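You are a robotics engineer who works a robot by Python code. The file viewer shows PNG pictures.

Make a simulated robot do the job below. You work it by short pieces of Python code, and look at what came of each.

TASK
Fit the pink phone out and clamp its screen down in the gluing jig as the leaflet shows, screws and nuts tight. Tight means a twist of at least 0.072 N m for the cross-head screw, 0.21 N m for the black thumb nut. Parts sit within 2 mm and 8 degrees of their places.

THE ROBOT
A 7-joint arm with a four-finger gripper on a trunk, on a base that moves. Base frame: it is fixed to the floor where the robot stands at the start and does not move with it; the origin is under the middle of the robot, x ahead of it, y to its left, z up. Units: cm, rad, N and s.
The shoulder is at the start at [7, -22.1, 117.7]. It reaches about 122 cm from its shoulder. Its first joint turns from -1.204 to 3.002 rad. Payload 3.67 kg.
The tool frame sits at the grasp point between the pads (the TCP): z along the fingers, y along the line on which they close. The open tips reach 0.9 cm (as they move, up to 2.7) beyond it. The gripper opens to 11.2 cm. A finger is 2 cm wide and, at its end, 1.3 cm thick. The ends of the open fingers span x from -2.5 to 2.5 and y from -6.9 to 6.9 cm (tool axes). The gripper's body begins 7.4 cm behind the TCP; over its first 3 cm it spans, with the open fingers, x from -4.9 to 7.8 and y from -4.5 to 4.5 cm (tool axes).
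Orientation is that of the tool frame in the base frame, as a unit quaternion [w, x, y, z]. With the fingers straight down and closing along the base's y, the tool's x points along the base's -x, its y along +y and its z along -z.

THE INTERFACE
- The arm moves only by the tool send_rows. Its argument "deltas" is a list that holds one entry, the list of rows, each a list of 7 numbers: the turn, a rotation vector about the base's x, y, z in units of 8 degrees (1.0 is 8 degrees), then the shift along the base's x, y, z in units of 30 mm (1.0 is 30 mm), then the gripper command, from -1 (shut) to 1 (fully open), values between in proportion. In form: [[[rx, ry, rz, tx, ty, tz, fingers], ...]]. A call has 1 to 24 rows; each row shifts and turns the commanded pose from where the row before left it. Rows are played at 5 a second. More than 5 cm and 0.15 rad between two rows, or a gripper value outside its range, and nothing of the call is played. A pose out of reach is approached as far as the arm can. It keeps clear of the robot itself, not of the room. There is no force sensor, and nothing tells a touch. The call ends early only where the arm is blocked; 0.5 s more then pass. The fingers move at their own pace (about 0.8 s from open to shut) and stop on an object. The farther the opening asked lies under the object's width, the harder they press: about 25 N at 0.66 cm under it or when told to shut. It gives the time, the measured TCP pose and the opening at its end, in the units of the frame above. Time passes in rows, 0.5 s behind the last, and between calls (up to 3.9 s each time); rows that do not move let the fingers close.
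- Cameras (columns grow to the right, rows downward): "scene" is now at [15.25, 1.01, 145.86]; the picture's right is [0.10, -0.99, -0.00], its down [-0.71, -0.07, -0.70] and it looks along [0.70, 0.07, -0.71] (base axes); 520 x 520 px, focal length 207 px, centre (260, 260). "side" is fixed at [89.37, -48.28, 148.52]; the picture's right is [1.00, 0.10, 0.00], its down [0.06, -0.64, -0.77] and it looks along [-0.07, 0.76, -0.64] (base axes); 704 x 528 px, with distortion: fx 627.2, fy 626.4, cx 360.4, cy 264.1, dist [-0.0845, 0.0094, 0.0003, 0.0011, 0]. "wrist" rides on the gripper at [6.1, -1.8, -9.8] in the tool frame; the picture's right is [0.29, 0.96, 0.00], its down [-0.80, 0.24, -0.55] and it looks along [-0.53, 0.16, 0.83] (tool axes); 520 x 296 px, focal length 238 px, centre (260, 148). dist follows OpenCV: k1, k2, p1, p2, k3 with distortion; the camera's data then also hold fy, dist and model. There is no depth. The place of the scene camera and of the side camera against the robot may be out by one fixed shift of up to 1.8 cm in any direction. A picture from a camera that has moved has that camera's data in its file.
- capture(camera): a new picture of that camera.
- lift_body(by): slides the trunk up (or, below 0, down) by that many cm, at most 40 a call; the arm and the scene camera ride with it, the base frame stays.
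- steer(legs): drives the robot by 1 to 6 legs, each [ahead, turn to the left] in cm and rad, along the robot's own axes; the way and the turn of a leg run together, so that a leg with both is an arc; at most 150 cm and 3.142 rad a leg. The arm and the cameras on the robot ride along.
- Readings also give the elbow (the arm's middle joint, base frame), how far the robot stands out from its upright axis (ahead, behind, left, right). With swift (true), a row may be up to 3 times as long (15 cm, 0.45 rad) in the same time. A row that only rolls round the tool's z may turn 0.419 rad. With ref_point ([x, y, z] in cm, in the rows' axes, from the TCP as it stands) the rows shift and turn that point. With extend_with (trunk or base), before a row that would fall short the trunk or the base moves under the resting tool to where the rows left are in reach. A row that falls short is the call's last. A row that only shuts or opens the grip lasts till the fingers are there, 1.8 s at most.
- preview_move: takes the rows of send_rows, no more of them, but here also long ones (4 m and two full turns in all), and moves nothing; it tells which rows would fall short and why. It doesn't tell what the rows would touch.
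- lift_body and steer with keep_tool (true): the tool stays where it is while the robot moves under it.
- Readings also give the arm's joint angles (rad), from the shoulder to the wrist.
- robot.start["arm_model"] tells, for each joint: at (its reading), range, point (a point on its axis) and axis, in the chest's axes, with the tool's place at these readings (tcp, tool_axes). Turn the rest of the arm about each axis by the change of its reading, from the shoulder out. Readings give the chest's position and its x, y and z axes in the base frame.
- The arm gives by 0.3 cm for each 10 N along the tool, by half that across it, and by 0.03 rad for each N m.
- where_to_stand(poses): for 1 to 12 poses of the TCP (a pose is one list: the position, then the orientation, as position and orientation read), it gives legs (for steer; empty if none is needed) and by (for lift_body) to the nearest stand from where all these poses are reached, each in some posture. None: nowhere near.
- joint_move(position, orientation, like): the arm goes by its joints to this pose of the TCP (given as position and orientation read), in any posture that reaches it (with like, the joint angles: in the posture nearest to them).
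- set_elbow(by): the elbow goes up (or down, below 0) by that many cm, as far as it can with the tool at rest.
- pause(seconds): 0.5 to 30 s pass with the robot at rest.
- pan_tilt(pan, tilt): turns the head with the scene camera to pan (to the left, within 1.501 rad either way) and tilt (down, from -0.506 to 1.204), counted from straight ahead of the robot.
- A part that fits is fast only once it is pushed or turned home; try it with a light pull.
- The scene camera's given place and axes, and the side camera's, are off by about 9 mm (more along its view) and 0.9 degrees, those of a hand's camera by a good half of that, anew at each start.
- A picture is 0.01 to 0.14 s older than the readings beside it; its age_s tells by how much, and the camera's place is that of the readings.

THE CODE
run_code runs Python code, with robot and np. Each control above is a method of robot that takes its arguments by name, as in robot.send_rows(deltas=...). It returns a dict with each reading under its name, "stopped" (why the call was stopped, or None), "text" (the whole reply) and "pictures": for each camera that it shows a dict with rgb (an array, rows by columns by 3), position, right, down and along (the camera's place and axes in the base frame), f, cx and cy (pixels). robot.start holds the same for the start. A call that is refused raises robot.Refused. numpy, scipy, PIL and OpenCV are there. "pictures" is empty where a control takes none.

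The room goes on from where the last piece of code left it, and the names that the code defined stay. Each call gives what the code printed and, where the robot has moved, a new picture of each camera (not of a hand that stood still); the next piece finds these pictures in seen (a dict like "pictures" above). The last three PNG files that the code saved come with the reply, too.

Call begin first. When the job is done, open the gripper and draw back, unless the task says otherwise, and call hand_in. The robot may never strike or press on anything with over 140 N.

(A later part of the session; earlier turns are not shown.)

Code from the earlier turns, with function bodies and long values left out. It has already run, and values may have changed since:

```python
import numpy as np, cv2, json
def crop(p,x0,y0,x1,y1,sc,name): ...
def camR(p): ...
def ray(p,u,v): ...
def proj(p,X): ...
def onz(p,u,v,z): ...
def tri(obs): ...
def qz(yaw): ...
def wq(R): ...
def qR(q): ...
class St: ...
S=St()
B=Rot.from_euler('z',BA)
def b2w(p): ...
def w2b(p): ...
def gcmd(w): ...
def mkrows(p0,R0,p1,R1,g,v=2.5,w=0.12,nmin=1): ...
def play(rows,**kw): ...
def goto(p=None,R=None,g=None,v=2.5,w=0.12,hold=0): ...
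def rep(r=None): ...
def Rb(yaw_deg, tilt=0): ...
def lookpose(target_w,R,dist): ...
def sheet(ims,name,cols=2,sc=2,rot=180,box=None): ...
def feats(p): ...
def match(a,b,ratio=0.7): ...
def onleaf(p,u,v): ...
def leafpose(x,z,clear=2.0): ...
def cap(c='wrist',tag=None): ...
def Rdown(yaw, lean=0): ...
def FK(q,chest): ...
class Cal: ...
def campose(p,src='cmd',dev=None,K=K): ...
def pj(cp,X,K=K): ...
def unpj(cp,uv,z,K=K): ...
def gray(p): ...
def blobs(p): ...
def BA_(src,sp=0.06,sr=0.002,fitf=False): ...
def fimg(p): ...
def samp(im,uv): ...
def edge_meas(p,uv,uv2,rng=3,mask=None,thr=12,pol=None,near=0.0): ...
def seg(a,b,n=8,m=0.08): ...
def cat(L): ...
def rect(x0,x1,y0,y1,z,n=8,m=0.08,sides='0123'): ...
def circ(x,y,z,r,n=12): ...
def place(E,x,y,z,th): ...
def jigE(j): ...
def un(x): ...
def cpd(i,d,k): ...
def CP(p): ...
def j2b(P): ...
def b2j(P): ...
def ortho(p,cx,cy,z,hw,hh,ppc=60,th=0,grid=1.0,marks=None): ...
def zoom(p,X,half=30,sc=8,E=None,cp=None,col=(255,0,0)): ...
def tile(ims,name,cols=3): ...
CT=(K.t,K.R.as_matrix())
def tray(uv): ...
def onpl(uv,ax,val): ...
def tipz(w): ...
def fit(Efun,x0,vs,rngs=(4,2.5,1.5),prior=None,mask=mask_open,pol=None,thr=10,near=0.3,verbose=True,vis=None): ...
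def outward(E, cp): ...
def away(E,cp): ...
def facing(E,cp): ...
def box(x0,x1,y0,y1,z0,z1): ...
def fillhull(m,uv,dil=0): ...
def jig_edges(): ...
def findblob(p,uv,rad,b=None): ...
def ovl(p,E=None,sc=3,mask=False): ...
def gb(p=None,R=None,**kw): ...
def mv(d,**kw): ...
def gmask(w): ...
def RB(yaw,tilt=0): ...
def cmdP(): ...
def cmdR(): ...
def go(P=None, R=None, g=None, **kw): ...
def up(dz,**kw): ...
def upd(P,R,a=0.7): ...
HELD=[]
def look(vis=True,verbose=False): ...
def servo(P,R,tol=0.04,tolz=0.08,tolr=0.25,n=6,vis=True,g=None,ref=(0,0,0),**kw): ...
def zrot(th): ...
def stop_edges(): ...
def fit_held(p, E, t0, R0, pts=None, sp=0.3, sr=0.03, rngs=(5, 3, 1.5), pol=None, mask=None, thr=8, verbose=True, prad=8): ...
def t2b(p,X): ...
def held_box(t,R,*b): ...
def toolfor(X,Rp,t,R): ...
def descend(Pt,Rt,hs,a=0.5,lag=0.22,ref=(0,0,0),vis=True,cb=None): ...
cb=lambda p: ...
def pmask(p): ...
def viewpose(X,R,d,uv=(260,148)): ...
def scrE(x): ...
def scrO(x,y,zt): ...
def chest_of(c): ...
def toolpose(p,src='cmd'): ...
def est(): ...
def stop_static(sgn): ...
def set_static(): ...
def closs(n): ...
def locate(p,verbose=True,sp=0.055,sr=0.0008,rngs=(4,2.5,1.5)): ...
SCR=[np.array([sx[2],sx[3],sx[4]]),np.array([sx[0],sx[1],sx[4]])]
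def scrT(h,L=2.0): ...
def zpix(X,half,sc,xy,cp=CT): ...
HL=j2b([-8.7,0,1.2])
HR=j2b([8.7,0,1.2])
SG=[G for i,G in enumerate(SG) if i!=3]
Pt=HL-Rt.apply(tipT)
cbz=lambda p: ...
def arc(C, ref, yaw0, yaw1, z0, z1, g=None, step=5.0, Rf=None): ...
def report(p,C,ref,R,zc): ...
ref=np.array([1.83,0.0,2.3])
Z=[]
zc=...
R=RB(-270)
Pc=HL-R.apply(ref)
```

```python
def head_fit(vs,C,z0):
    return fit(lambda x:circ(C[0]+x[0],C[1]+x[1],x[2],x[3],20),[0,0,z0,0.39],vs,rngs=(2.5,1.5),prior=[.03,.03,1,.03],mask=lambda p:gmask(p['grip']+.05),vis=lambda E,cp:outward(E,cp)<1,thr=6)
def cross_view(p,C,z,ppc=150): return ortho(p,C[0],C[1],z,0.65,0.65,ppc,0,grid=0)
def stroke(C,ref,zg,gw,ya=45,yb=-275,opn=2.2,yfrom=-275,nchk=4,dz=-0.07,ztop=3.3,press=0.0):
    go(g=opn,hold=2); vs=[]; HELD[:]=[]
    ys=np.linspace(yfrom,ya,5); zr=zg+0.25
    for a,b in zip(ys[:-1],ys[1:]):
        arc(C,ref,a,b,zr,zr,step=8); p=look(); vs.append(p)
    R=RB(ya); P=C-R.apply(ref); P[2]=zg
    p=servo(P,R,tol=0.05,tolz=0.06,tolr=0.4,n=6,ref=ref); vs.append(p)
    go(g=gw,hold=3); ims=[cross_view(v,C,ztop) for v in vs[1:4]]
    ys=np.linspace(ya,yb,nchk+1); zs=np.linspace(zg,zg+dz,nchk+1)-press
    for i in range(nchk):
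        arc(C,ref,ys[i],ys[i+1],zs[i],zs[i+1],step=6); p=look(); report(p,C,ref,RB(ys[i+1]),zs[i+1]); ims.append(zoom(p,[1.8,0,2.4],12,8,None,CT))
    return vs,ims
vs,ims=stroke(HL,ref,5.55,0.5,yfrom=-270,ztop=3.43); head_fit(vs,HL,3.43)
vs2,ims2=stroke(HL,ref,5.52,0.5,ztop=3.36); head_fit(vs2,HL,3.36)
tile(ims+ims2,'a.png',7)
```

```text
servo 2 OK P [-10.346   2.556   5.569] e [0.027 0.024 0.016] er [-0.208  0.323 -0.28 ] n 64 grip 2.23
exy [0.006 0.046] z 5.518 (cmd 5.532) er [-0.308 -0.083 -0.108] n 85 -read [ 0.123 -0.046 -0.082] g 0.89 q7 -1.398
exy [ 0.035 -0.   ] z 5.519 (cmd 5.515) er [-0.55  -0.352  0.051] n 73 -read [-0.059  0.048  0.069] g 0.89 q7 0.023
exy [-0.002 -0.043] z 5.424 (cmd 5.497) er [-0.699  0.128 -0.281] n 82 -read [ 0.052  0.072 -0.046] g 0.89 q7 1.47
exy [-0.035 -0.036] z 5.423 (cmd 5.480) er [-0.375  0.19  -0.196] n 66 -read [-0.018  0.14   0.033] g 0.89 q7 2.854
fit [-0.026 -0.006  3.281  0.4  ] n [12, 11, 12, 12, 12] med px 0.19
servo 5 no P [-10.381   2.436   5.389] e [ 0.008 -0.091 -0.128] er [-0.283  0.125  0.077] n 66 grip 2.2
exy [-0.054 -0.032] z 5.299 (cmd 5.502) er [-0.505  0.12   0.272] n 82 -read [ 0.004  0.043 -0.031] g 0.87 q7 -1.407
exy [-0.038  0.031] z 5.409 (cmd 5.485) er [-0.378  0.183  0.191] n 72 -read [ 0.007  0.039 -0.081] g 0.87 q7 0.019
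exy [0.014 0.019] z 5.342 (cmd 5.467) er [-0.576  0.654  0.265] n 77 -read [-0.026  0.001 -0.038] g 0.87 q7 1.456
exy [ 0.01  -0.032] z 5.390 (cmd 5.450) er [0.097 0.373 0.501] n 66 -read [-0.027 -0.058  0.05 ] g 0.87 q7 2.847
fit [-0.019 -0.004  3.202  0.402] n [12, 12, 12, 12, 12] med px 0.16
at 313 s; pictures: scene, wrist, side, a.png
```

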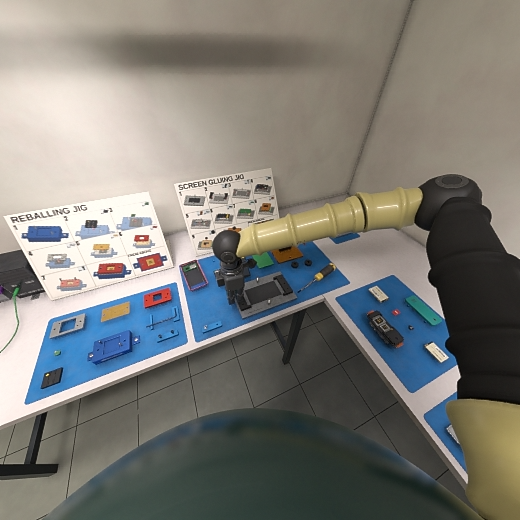

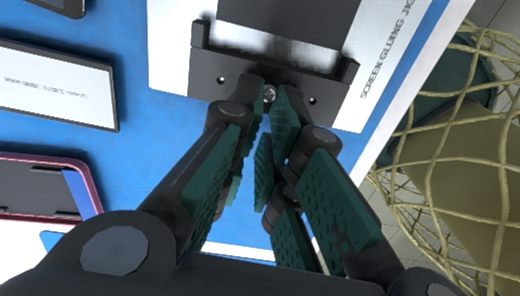

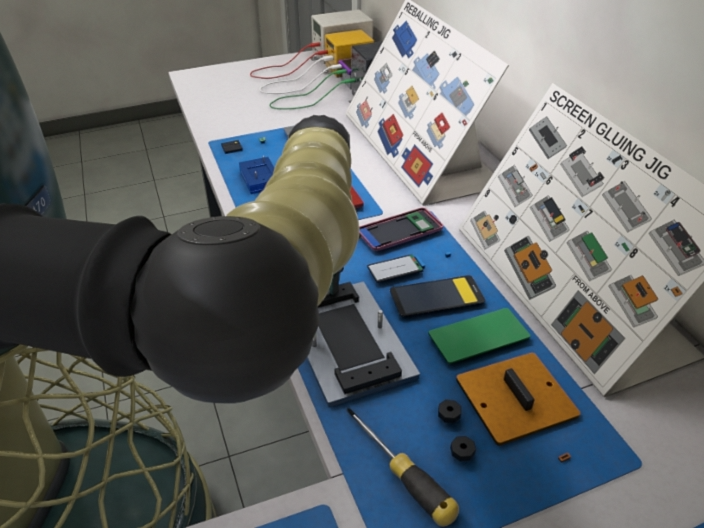

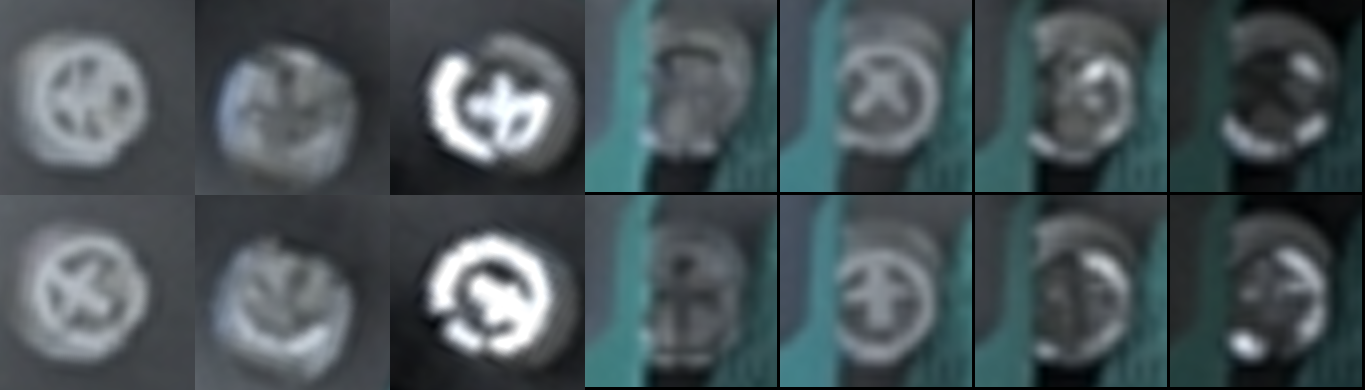

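```python
vs3,ims3=stroke(HL,ref,5.46,0.5,ztop=3.13,dz=0.0,nchk=8); head_fit(vs3,HL,3.13)
tile(ims3,'a.png',6)
```

```text
servo 2 OK P [-10.391   2.518   5.447] e [-0.001  0.004 -0.016] er [-0.037  0.19   0.217] n 67 grip 2.17
exy [-0.018 -0.067] z 5.391 (cmd 5.460) er [ 0.112 -0.258 -0.234] n 51 -read [0.009 0.098 0.061] g 0.91 q7 -2.073
exy [-0.068 -0.023] z 5.288 (cmd 5.460) er [ 0.024 -0.24   0.197] n 85 -read [ 0.075 -0.044 -0.022] g 0.91 q7 -1.395
exy [-0.058 -0.004] z 5.372 (cmd 5.460) er [-0.012 -0.103  0.147] n 81 -read [ 0.041 -0.016 -0.088] g 0.91 q7 -0.693
exy [-0.045  0.033] z 5.378 (cmd 5.460) er [-0.489  0.132  0.287] n 70 -read [ 0.143  0.041 -0.022] g 0.91 q7 0.017
exy [-0.005  0.05 ] z 5.362 (cmd 5.460) er [-0.39   0.03   0.154] n 106 -read [-0.009  0.007  0.052] g 0.91 q7 0.749
exy [0.025 0.023] z 5.279 (cmd 5.460) er [-0.346 -0.071  0.15 ] n 77 -read [ 0.167 -0.024 -0.071] g 0.91 q7 1.47
exy [ 0.009 -0.035] z 5.294 (cmd 5.460) er [-0.165  0.006  0.052] n 55 -read [ 0.014 -0.047 -0.066] g 0.91 q7 2.175
exy [ 0.008 -0.028] z 5.330 (cmd 5.460) er [-0.023  0.2   -0.039] n 66 -read [ 0.055 -0.01   0.01 ] g 0.91 q7 2.859
fit [-0.01  -0.002  3.117  0.41 ] n [12, 12, 12, 12, 12] med px 0.21
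at 341 s; pictures: scene, wrist, side, a.png
```

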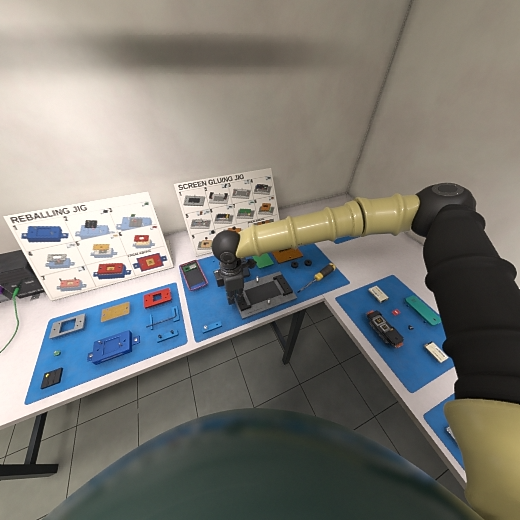

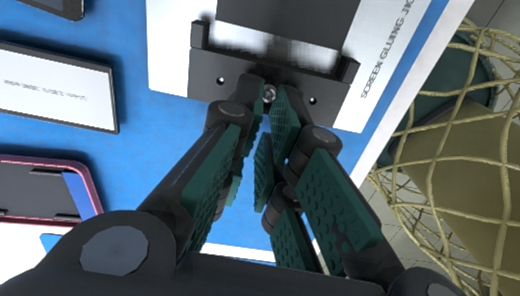

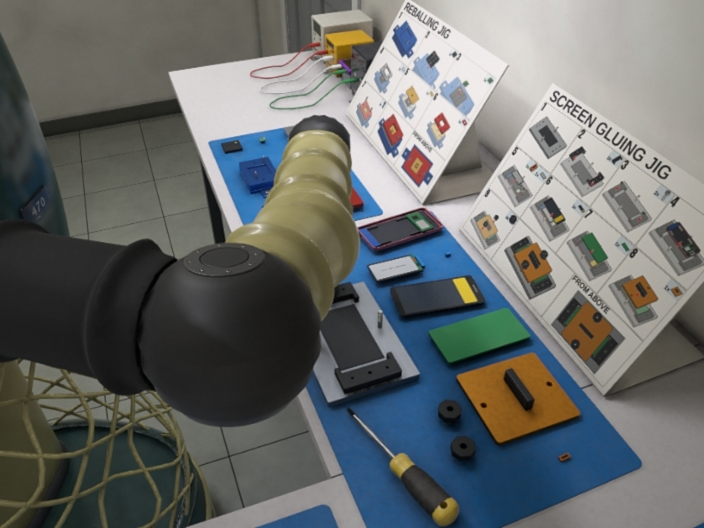

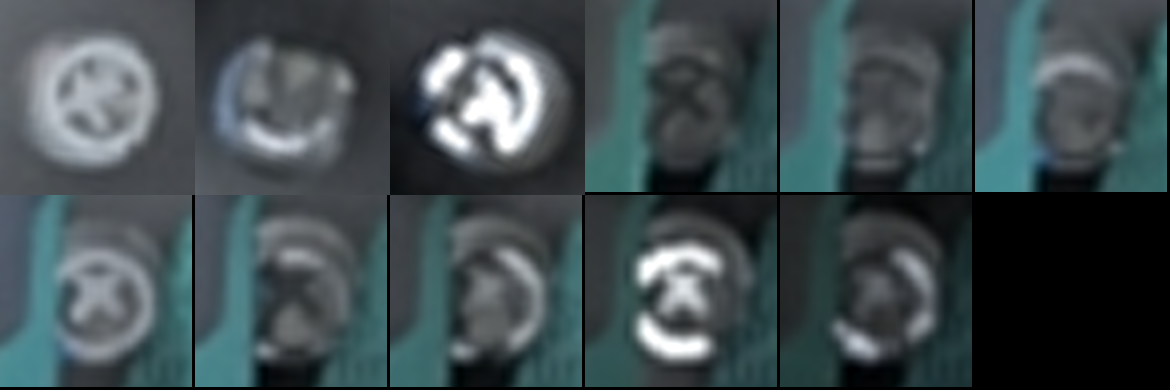

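```python
vs4,ims4=stroke(HL,ref,5.40,0.5,ztop=3.05,dz=-0.03,nchk=8); head_fit(vs4,HL,3.05)
tile(ims4,'a.png',6)
```

```text
servo 3 OK P [-10.351   2.543   5.408] e [0.038 0.031 0.003] er [0.116 0.128 0.032] n 66 grip 2.18
exy [-0.025  0.024] z 5.371 (cmd 5.396) er [-0.04   0.168 -0.003] n 52 -read [-0.006 -0.056  0.131] g 0.89 q7 -2.084
exy [0.004 0.066] z 5.259 (cmd 5.393) er [ 0.088 -0.008 -0.003] n 81 -read [ 0.05   0.041 -0.041] g 0.89 q7 -1.396
exy [0.029 0.015] z 5.322 (cmd 5.389) er [-0.125  0.058  0.137] n 79 -read [0.149 0.101 0.082] g 0.89 q7 -0.698
exy [ 0.033 -0.006] z 5.325 (cmd 5.385) er [-0.213 -0.016  0.438] n 72 -read [ 0.118  0.002 -0.015] g 0.89 q7 0.014
exy [ 0.027 -0.01 ] z 5.336 (cmd 5.381) er [-0.752 -0.132  0.111] n 109 -read [ 0.068 -0.021  0.046] g 0.89 q7 0.744
exy [-0.001 -0.031] z 5.242 (cmd 5.378) er [-0.216  0.024  0.434] n 80 -read [-0.002 -0.017 -0.178] g 0.89 q7 1.461
exy [ 0.006 -0.032] z 5.268 (cmd 5.374) er [-0.462  0.389  0.62 ] n 55 -read [-0.067 -0.071 -0.022] g 0.9 q7 2.155
exy [ 0.106 -0.054] z 5.291 (cmd 5.370) er [-0.141  0.328  0.588] n 63 -read [-0.054 -0.022  0.101] g 0.91 q7 2.843
fit [-0.012 -0.013  3.049  0.402] n [12, 12, 12, 12, 12] med px 0.22
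at 369 s; pictures: scene, wrist, side, a.png
```

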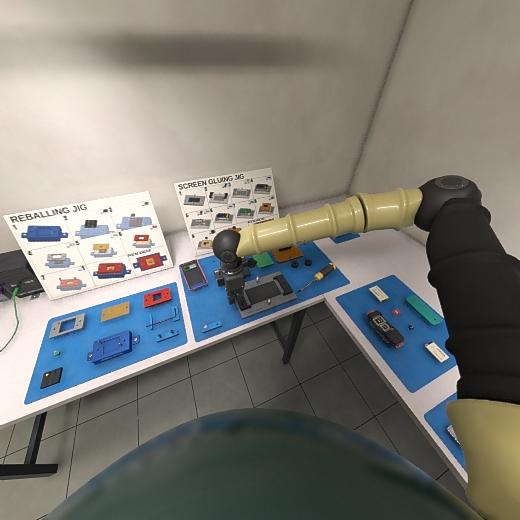

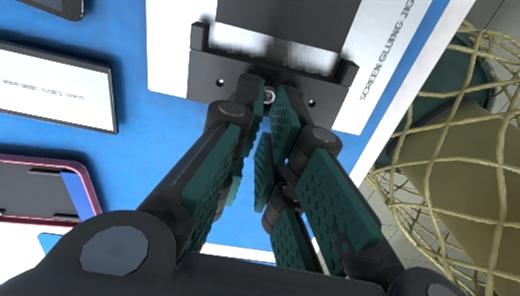

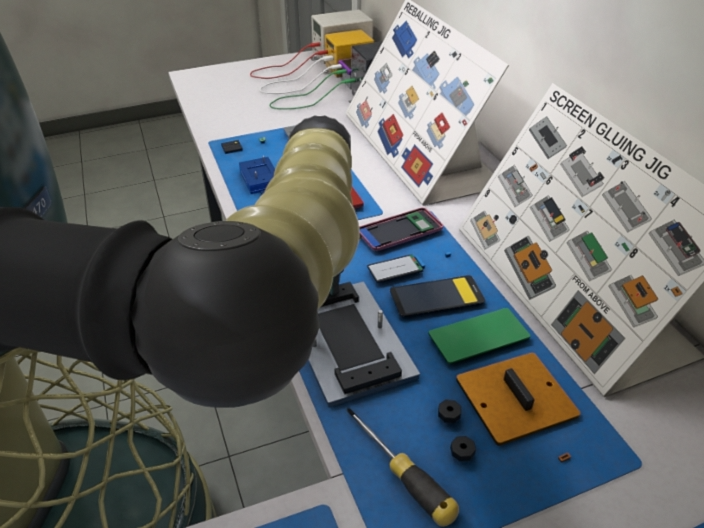

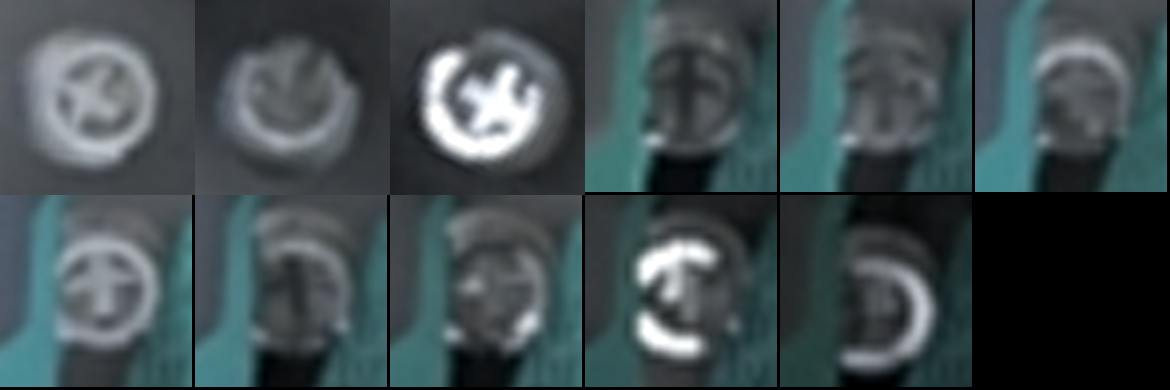

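```python
go(g=2.2,hold=2); vs=[]
for a,b in [(-275,-235),(-235,-195),(-195,-115),(-115,-90)]:
    arc(HL,ref,a,b,5.9,5.9,step=8); vs.append(look())
head_fit(vs,HL,3.0)
ims=[cross_view(v,HL,3.0,300) for v in vs]
c=cmdP(); go([c[0],c[1],9.5])
hs=np.array([1.8,0,tipz(0.85)-0.6]); Rg=RB(-90); Pg=SCR[1]-Rg.apply(hs)
go([Pg[0],Pg[1],9.5],Rg)
p=servo(Pg+[0,0,1.2],Rg,tol=0.07)
x=fit(lambda x:circ(x[0],x[1],2.445,x[2],20),[SCR[1][0],SCR[1][1],0.39],[p],rngs=(5,2.5,1.5),mask=pmask(dict(p,socc=[])),vis=lambda E,cp:outward(E,cp)<6,pol=[-1,-.3,0])
ims.append(zoom(p,SCR[1],20,10,circ(x[0],x[1],2.445,x[2],20)[0])); tile(ims,'a.png',3)
```

```text
fit [-0.012 -0.017  3.006  0.395] n [12, 12, 12, 12] med px 0.19
servo 3 OK P [-21.011  -4.187   5.676] e [-0.062  0.019 -0.005] er [-0.071  0.111  0.136] n 11 grip 2.19
fit [-22.744  -4.229   0.387] n [20] med px 0.04
at 382 s; pictures: scene, wrist, side, a.png
```

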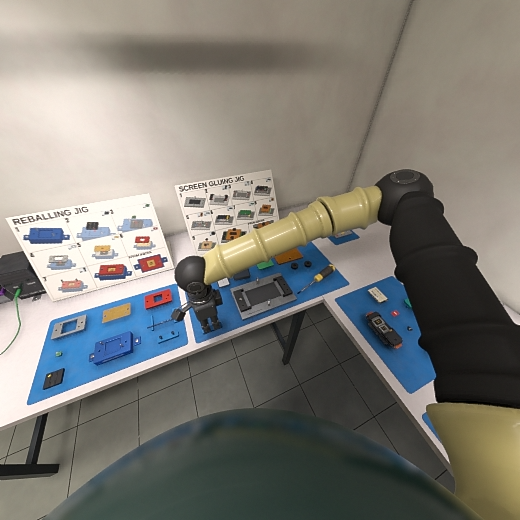

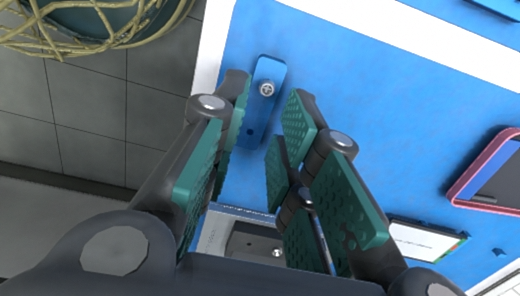

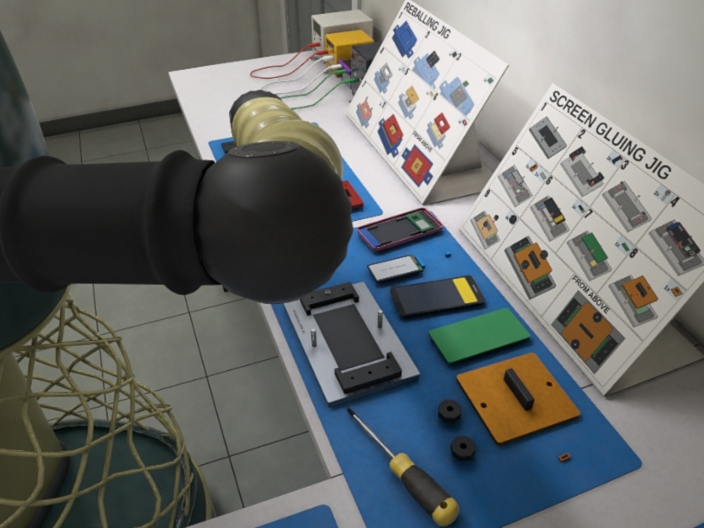

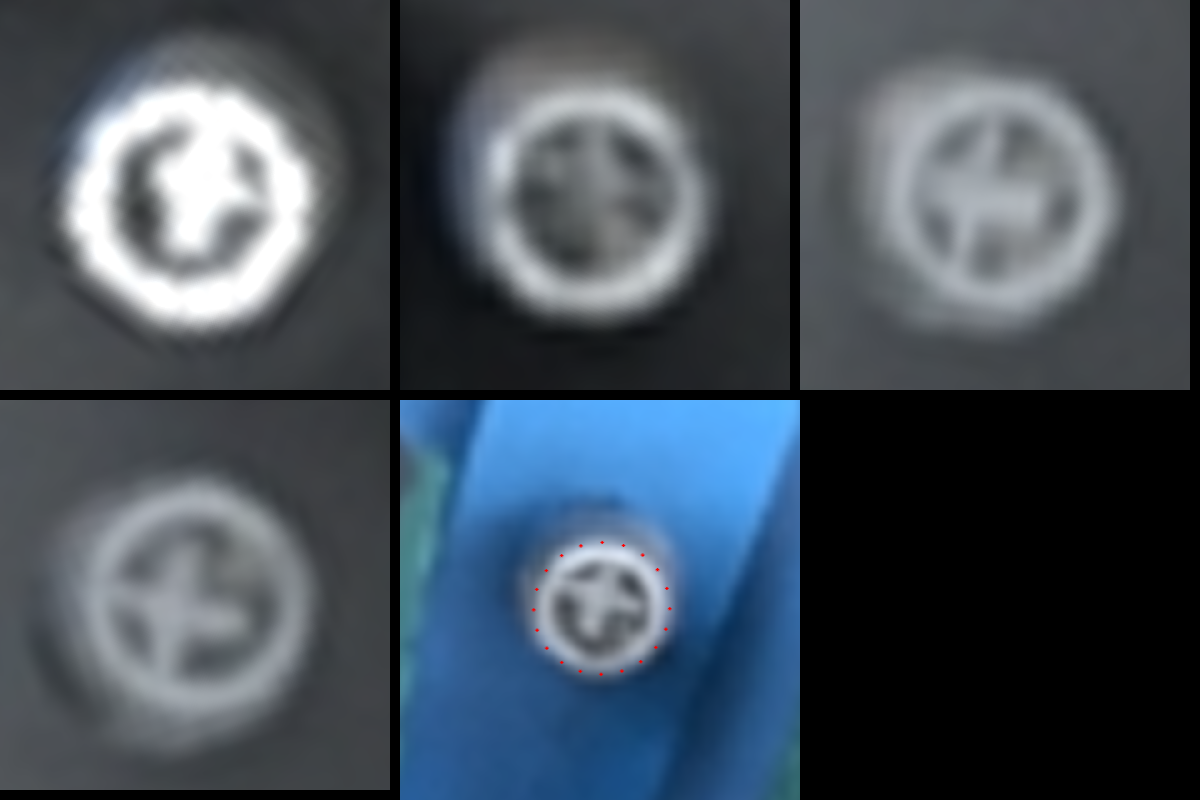

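```python
E=circ(SCR[1][0],SCR[1][1],2.445,0.387,24)
SG.append(dict(X=E[0],T=E[1],pol=np.tile([-1,-.3,0],(24,1)),rule='any',occ=False))
p0=servo(Pg,Rg,tol=0.05,tolz=0.07,n=8,v=0.6); SG.pop()
go(g=1.2,hold=1); go(g=0.25,hold=3); p1=look(); print(p1['grip'])
up(0.5,v=0.25); up(1.5,v=0.4); p3=look(); print(p3['grip'], p0['R'].inv().apply(SCR[1]-p0['P']))
c=cmdP(); go([c[0],c[1],10])
tipT=np.array([1.8,0.008,4.05]); HELD[:]=[box(1.35,2.25,-.45,.45,2.0,4.1)]
Rt=RB(0); Pt=HR-Rt.apply(tipT); go([Pt[0],Pt[1],10],Rt)
p=servo(Pt+[0,0,1.2],Rt,tol=0.06,ref=tipT); rep()
tile([zoom(q,[1.75,0,2.8],32,10,scrT([1.8,0.008,2.05]),CT) for q in (p0,p3,p)]+[zoom(p,[1.75,0,2.8],32,10,p['R'].inv().apply(circ(*HR,0.26)[0]-p['P']),CT)],'a.png',2)
```

```text
servo 5 OK P [-20.961  -4.25    4.439] e [-0.012 -0.044 -0.042] er [-0.019  0.23   0.121] n 34 grip 2.19
0.9
0.9 [1.78  0.048 2.002]
servo 4 OK P [8.282 2.983 7.917] e [-0.041  0.038 -0.017] er [-0.116  0.18  -0.034] n 99 grip 0.9
t 396.2 b [8.331 2.992 7.93 ] err [0.261 0.081 0.434] rerr [-0.108 -0.072  0.6  ] grip 0.9 q [1.754, 0.564, 1.225, 1.95, 1.632, 1.285, -2.299]
at 396 s; pictures: scene, wrist, side, a.png
```

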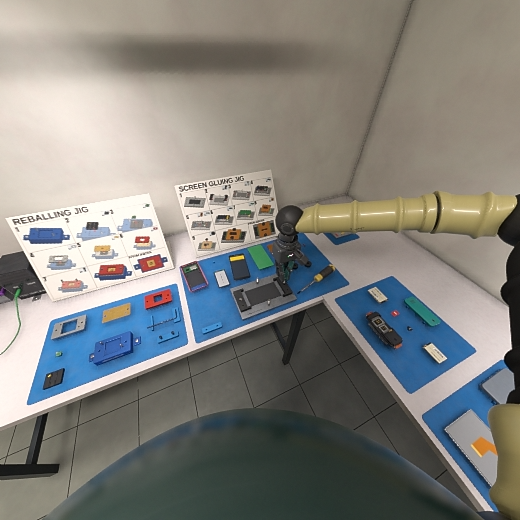

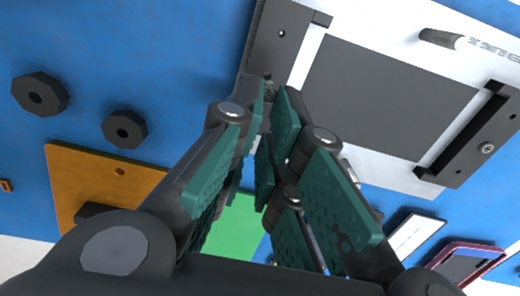

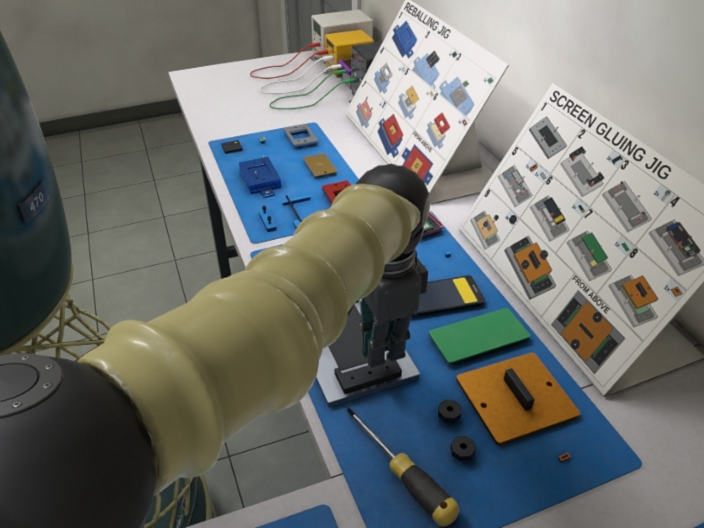

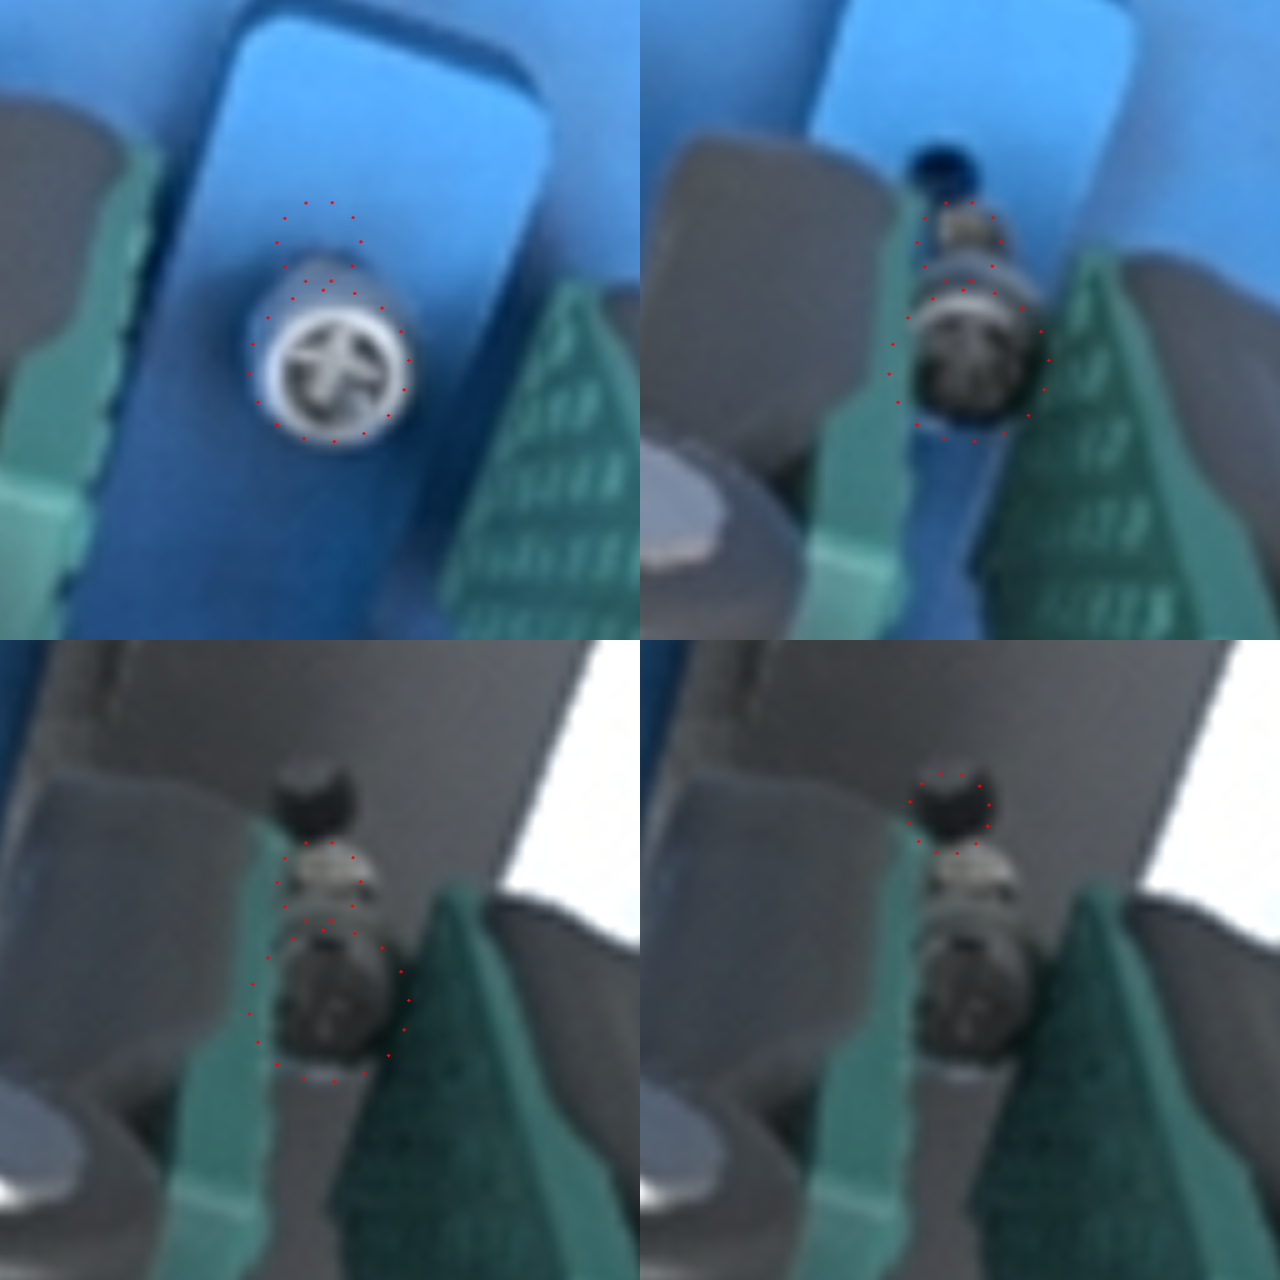

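```python
tipT=onpl(zpix([1.75,0,2.8],32,10,(333,242)),2,4.0); print(tipT); Pt=HR-Rt.apply(tipT)
p=servo(Pt+[0,0,0.25],Rt,tol=0.04,tolz=0.1,ref=tipT,n=7,v=0.5)
Z=[]; cbz(p)
p=descend(Pt,Rt,[0.1,-0.05,-0.2,-0.4],ref=tipT,cb=cbz,lag=0.25)
tile(Z,'a.png',4)
```

```text
[1.841 0.085 4.   ]
servo 6 no P [8.403 2.96  6.889] e [ 0.004  0.004 -0.058] er [ 0.317  0.167 -0.048] n 90 grip 0.9
h 0.10 e [-0.038 -0.053  0.   ] er [ 0.247  0.159 -0.039] n 91 g 0.9
h -0.05 e [-0.057  0.047  0.018] er [ 0.307  0.157 -0.053] n 87 g 0.9
h -0.20 e [0.077 0.03  0.035] er [ 0.307  0.157 -0.034] n 88 g 0.9
h -0.40 e [-0.016 -0.037  0.003] er [ 0.305  0.13  -0.076] n 89 g 0.9
at 403 s; pictures: scene, wrist, side, a.png
```

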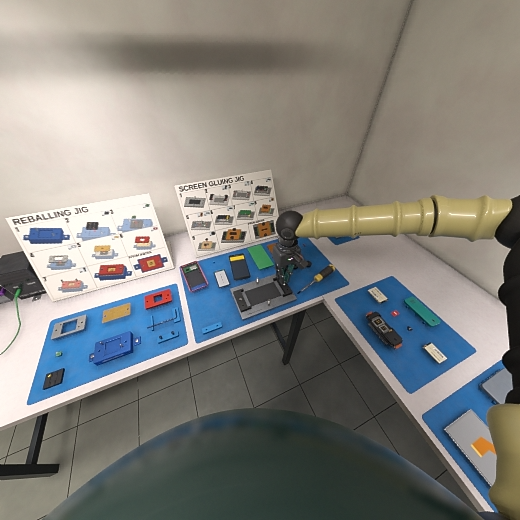

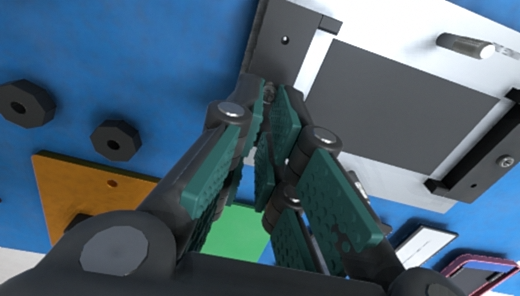

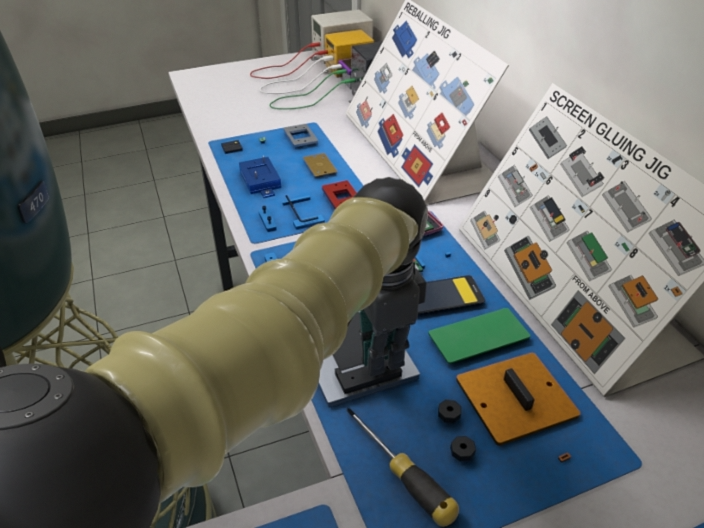

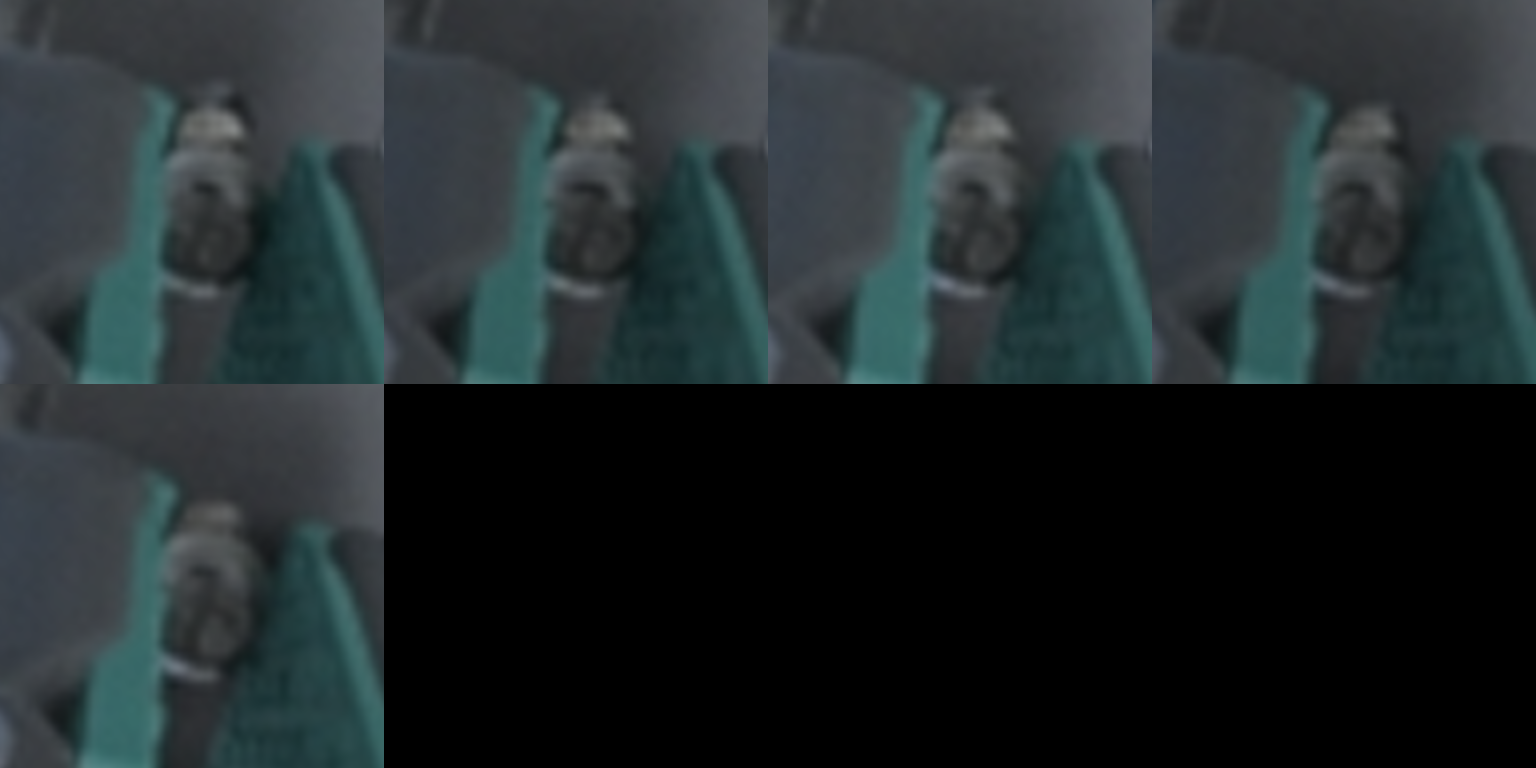

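```python
tipT=np.array([1.83,0.02,4.0]); Pt=HR-Rt.apply(tipT); Z=[]
p=descend(Pt,Rt,[-0.7,-1.0,-1.15,-1.3,-1.42,-1.54],ref=tipT,cb=cbz,lag=0.2,a=0.3)
zt=p['P'][2]; zc=zt-0.18; print('contact z',zt)
for y0 in range(0,-280,-40):
    zc-=0.009
    arc(HR,ref,y0,y0-40,zc,zc); p=look(); report(p,HR,ref,RB(y0-40),zc); cbz(p)
R=RB(-280); Pc=HR-R.apply(ref); zt=p['P'][2]
for z in (zt+0.1,zt+0.25,zt):
    go([Pc[0],Pc[1],z],R); p=look(); report(p,HR,ref,R,z)
tile(Z,'a.png',5)
```

```text
h -0.70 e [-0.022  0.032 -0.016] er [ 0.263  0.138 -0.002] n 87 g 0.9
h -1.00 e [0.022 0.026 0.058] er [ 0.349  0.137 -0.064] n 85 g 0.9
h -1.15 e [-0.013 -0.002  0.017] er [ 0.271  0.153 -0.053] n 85 g 0.9
h -1.30 e [-0.038 -0.011  0.006] er [ 0.293  0.053 -0.054] n 84 g 0.88
h -1.42 e [-0.047 -0.014  0.11 ] er [-0.126  0.408  0.011] n 90 g 0.88
h -1.54 e [-0.054 -0.016  0.227] er [-0.15   0.558 -0.034] n 90 g 0.88
lag
contact z 5.369092716696139
exy [-0.005 -0.055] z 5.483 (cmd 5.180) er [0.12  0.277 0.397] n 55 -read [ 0.121 -0.019 -0.077] g 0.88 q7 -1.618
exy [0.    0.018] z 5.412 (cmd 5.171) er [-0.022  0.046 -0.168] n 52 -read [0.053 0.045 0.102] g 0.88 q7 -0.908
exy [0.004 0.015] z 5.410 (cmd 5.162) er [-0.371  0.537  0.218] n 56 -read [ 0.108  0.071 -0.1  ] g 0.88 q7 -0.209
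exy [ 0.029 -0.034] z 5.360 (cmd 5.153) er [-0.304  0.551  0.349] n 53 -read [-0.002 -0.017  0.02 ] g 0.88 q7 0.515
exy [ 0.039 -0.017] z 5.374 (cmd 5.144) er [0.057 0.723 0.508] n 93 -read [ 0.065  0.002 -0.016] g 0.88 q7 1.237
exy [-0.011 -0.018] z 5.337 (cmd 5.135) er [0.009 0.354 0.013] n 95 -read [0.05  0.136 0.077] g 0.88 q7 1.957
exy [-0.007 -0.027] z 5.367 (cmd 5.126) er [ 0.142  0.318 -0.015] n 55 -read [-0.023  0.02  -0.123] g 0.88 q7 2.646
exy [-0.012 -0.021] z 5.362 (cmd 5.467) er [0.102 0.352 0.073] n 56 -read [-0.036  0.029 -0.138] g 0.88 q7 2.642
exy [-0.008 -0.028] z 5.380 (cmd 5.617) er [0.217 0.693 0.135] n 55 -read [-0.028  0.021 -0.13 ] g 0.88 q7 2.641
exy [-0.01  -0.026] z 5.381 (cmd 5.367) er [0.246 0.72  0.087] n 56 -read [-0.029  0.023 -0.129] g 0.88 q7 2.639
at 422 s; pictures: scene, wrist, side, a.png
```

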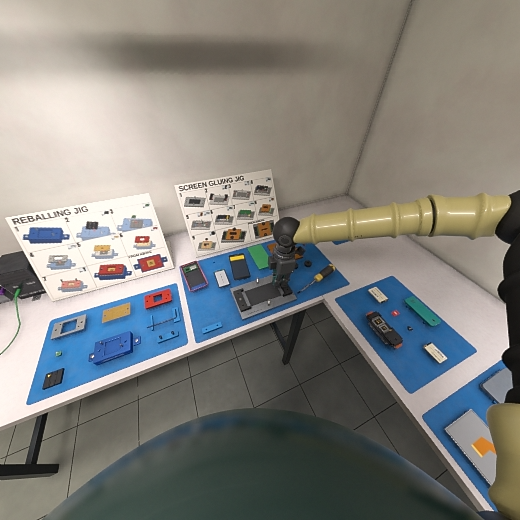

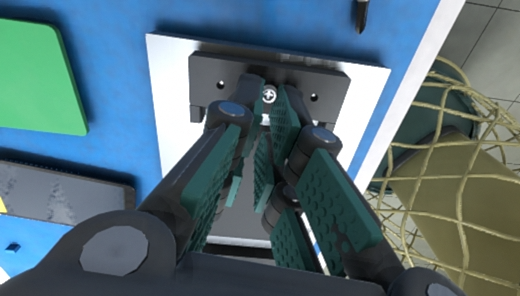

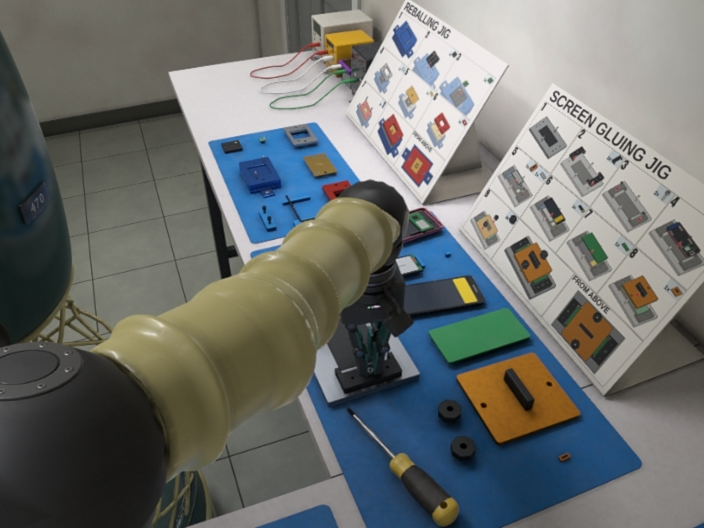

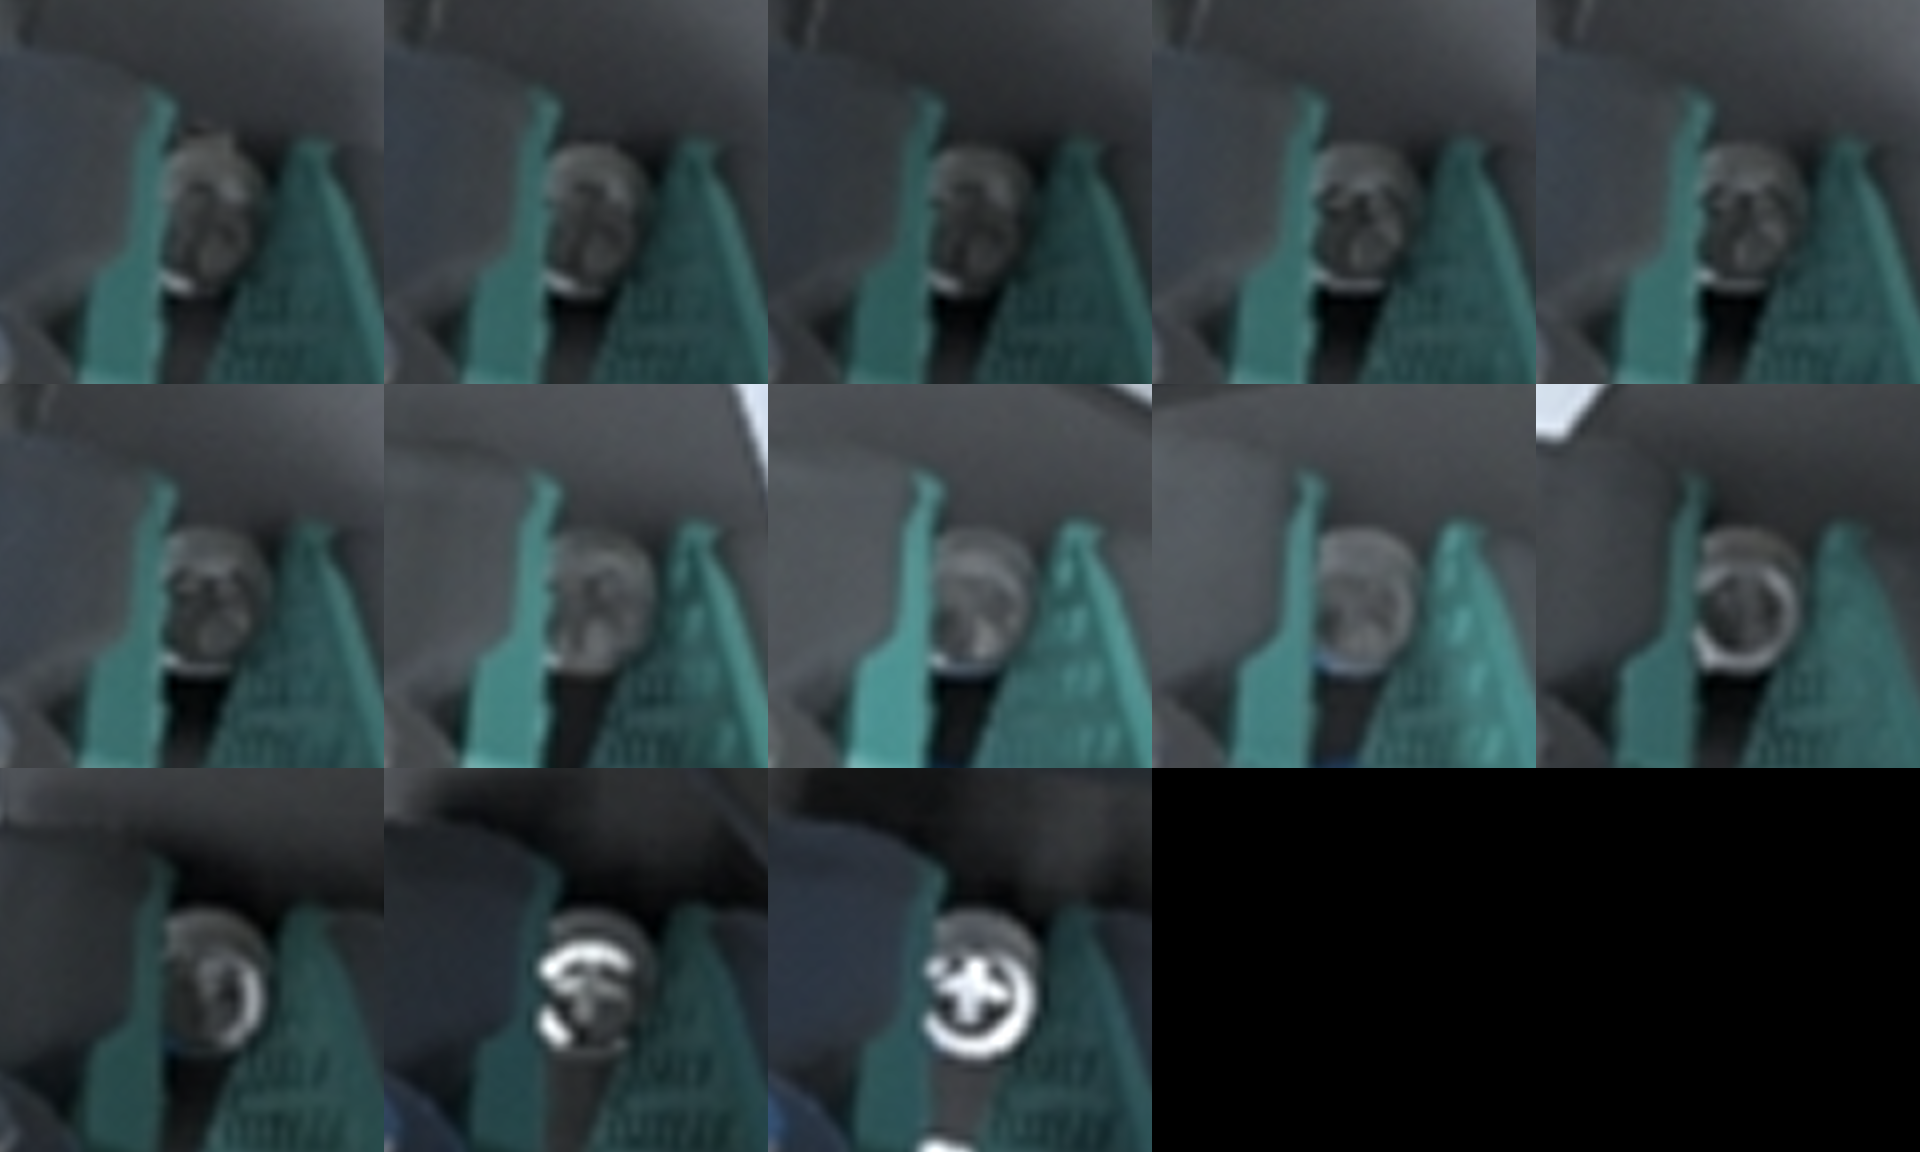

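```python
I=[]; yf=-280
for zg,zt in [(5.55,3.28),(5.5,3.2),(5.45,3.12)]:
    vs,ims=stroke(HR,ref,zg,0.5,ya=30,yb=-290,yfrom=yf,ztop=zt); head_fit(vs,HR,zt); I+=ims; yf=-290
tile(I,'a.png',7)
```

```text
servo 3 OK P [7.379 2.678 5.543] e [-0.002 -0.037 -0.01 ] er [ 0.267 -0.248 -0.194] n 109 grip 2.22
exy [ 0.013 -0.001] z 5.547 (cmd 5.532) er [ 0.081 -0.329 -0.183] n 51 -read [ 0.035  0.098 -0.003] g 0.9 q7 -1.428
exy [ 0.035 -0.026] z 5.468 (cmd 5.515) er [-0.045 -0.305 -0.036] n 52 -read [ 0.105 -0.022  0.068] g 0.9 q7 -0.01
exy [ 0.022 -0.015] z 5.469 (cmd 5.497) er [-0.137  0.106  0.239] n 102 -read [ 0.05   0.013 -0.101] g 0.9 q7 1.428
exy [-0.009 -0.02 ] z 5.434 (cmd 5.480) er [-0.087  0.116  0.033] n 56 -read [0.088 0.029 0.044] g 0.9 q7 2.813
fit [-0.017 -0.008  3.133  0.455] n [11, 12, 12, 12, 12] med px 0.19
servo 0 OK P [7.409 2.704 5.532] e [ 0.032 -0.005  0.026] er [ 0.222 -0.063  0.234] n 106 grip 2.2
exy [ 0.016 -0.063] z 5.709 (cmd 5.482) er [-0.063 -0.132  0.096] n 51 -read [0.024 0.103 0.009] g 0.53 q7 -1.435
exy [ 0.075 -0.044] z 5.692 (cmd 5.465) er [ 0.082 -0.034  0.273] n 54 -read [ 0.015 -0.017  0.072] g 0.53 q7 -0.017
exy [ 0.049 -0.016] z 5.690 (cmd 5.447) er [-0.15   0.14   0.379] n 105 -read [0.105 0.011 0.02 ] g 0.54 q7 1.426
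exy [0.21  0.038] z 5.672 (cmd 5.430) er [ 0.245 -0.019 -0.013] n 57 -read [ 0.014 -0.023 -0.058] g 0.54 q7 2.817
fit [-0.005  0.     3.143  0.422] n [12, 12, 12, 12, 12] med px 0.21
servo 1 OK P [7.354 2.704 5.508] e [-0.034 -0.02   0.058] er [-0.019  0.019 -0.048] n 109 grip 2.16
exy [0.084 0.061] z 5.741 (cmd 5.433) er [ 0.195 -0.112  0.071] n 52 -read [0.012 0.123 0.071] g 0.47 q7 -1.438
exy [0.144 0.019] z 5.723 (cmd 5.415) er [-0.317 -0.018 -0.085] n 55 -read [-0.106  0.091 -0.037] g 0.53 q7 -0.019
exy [0.079 0.093] z 5.666 (cmd 5.397) er [ 0.061 -0.069  0.013] n 104 -read [ 0.009  0.127 -0.074] g 0.47 q7 1.435
exy [0.068 0.028] z 5.639 (cmd 5.380) er [ 0.092 -0.283 -0.125] n 56 -read [ 0.069 -0.063  0.029] g 0.47 q7 2.824
fit [-0.005 -0.009  3.002  0.454] n [12, 13, 12, 12, 12] med px 0.24
at 501 s; pictures: scene, wrist, side, a.png
```

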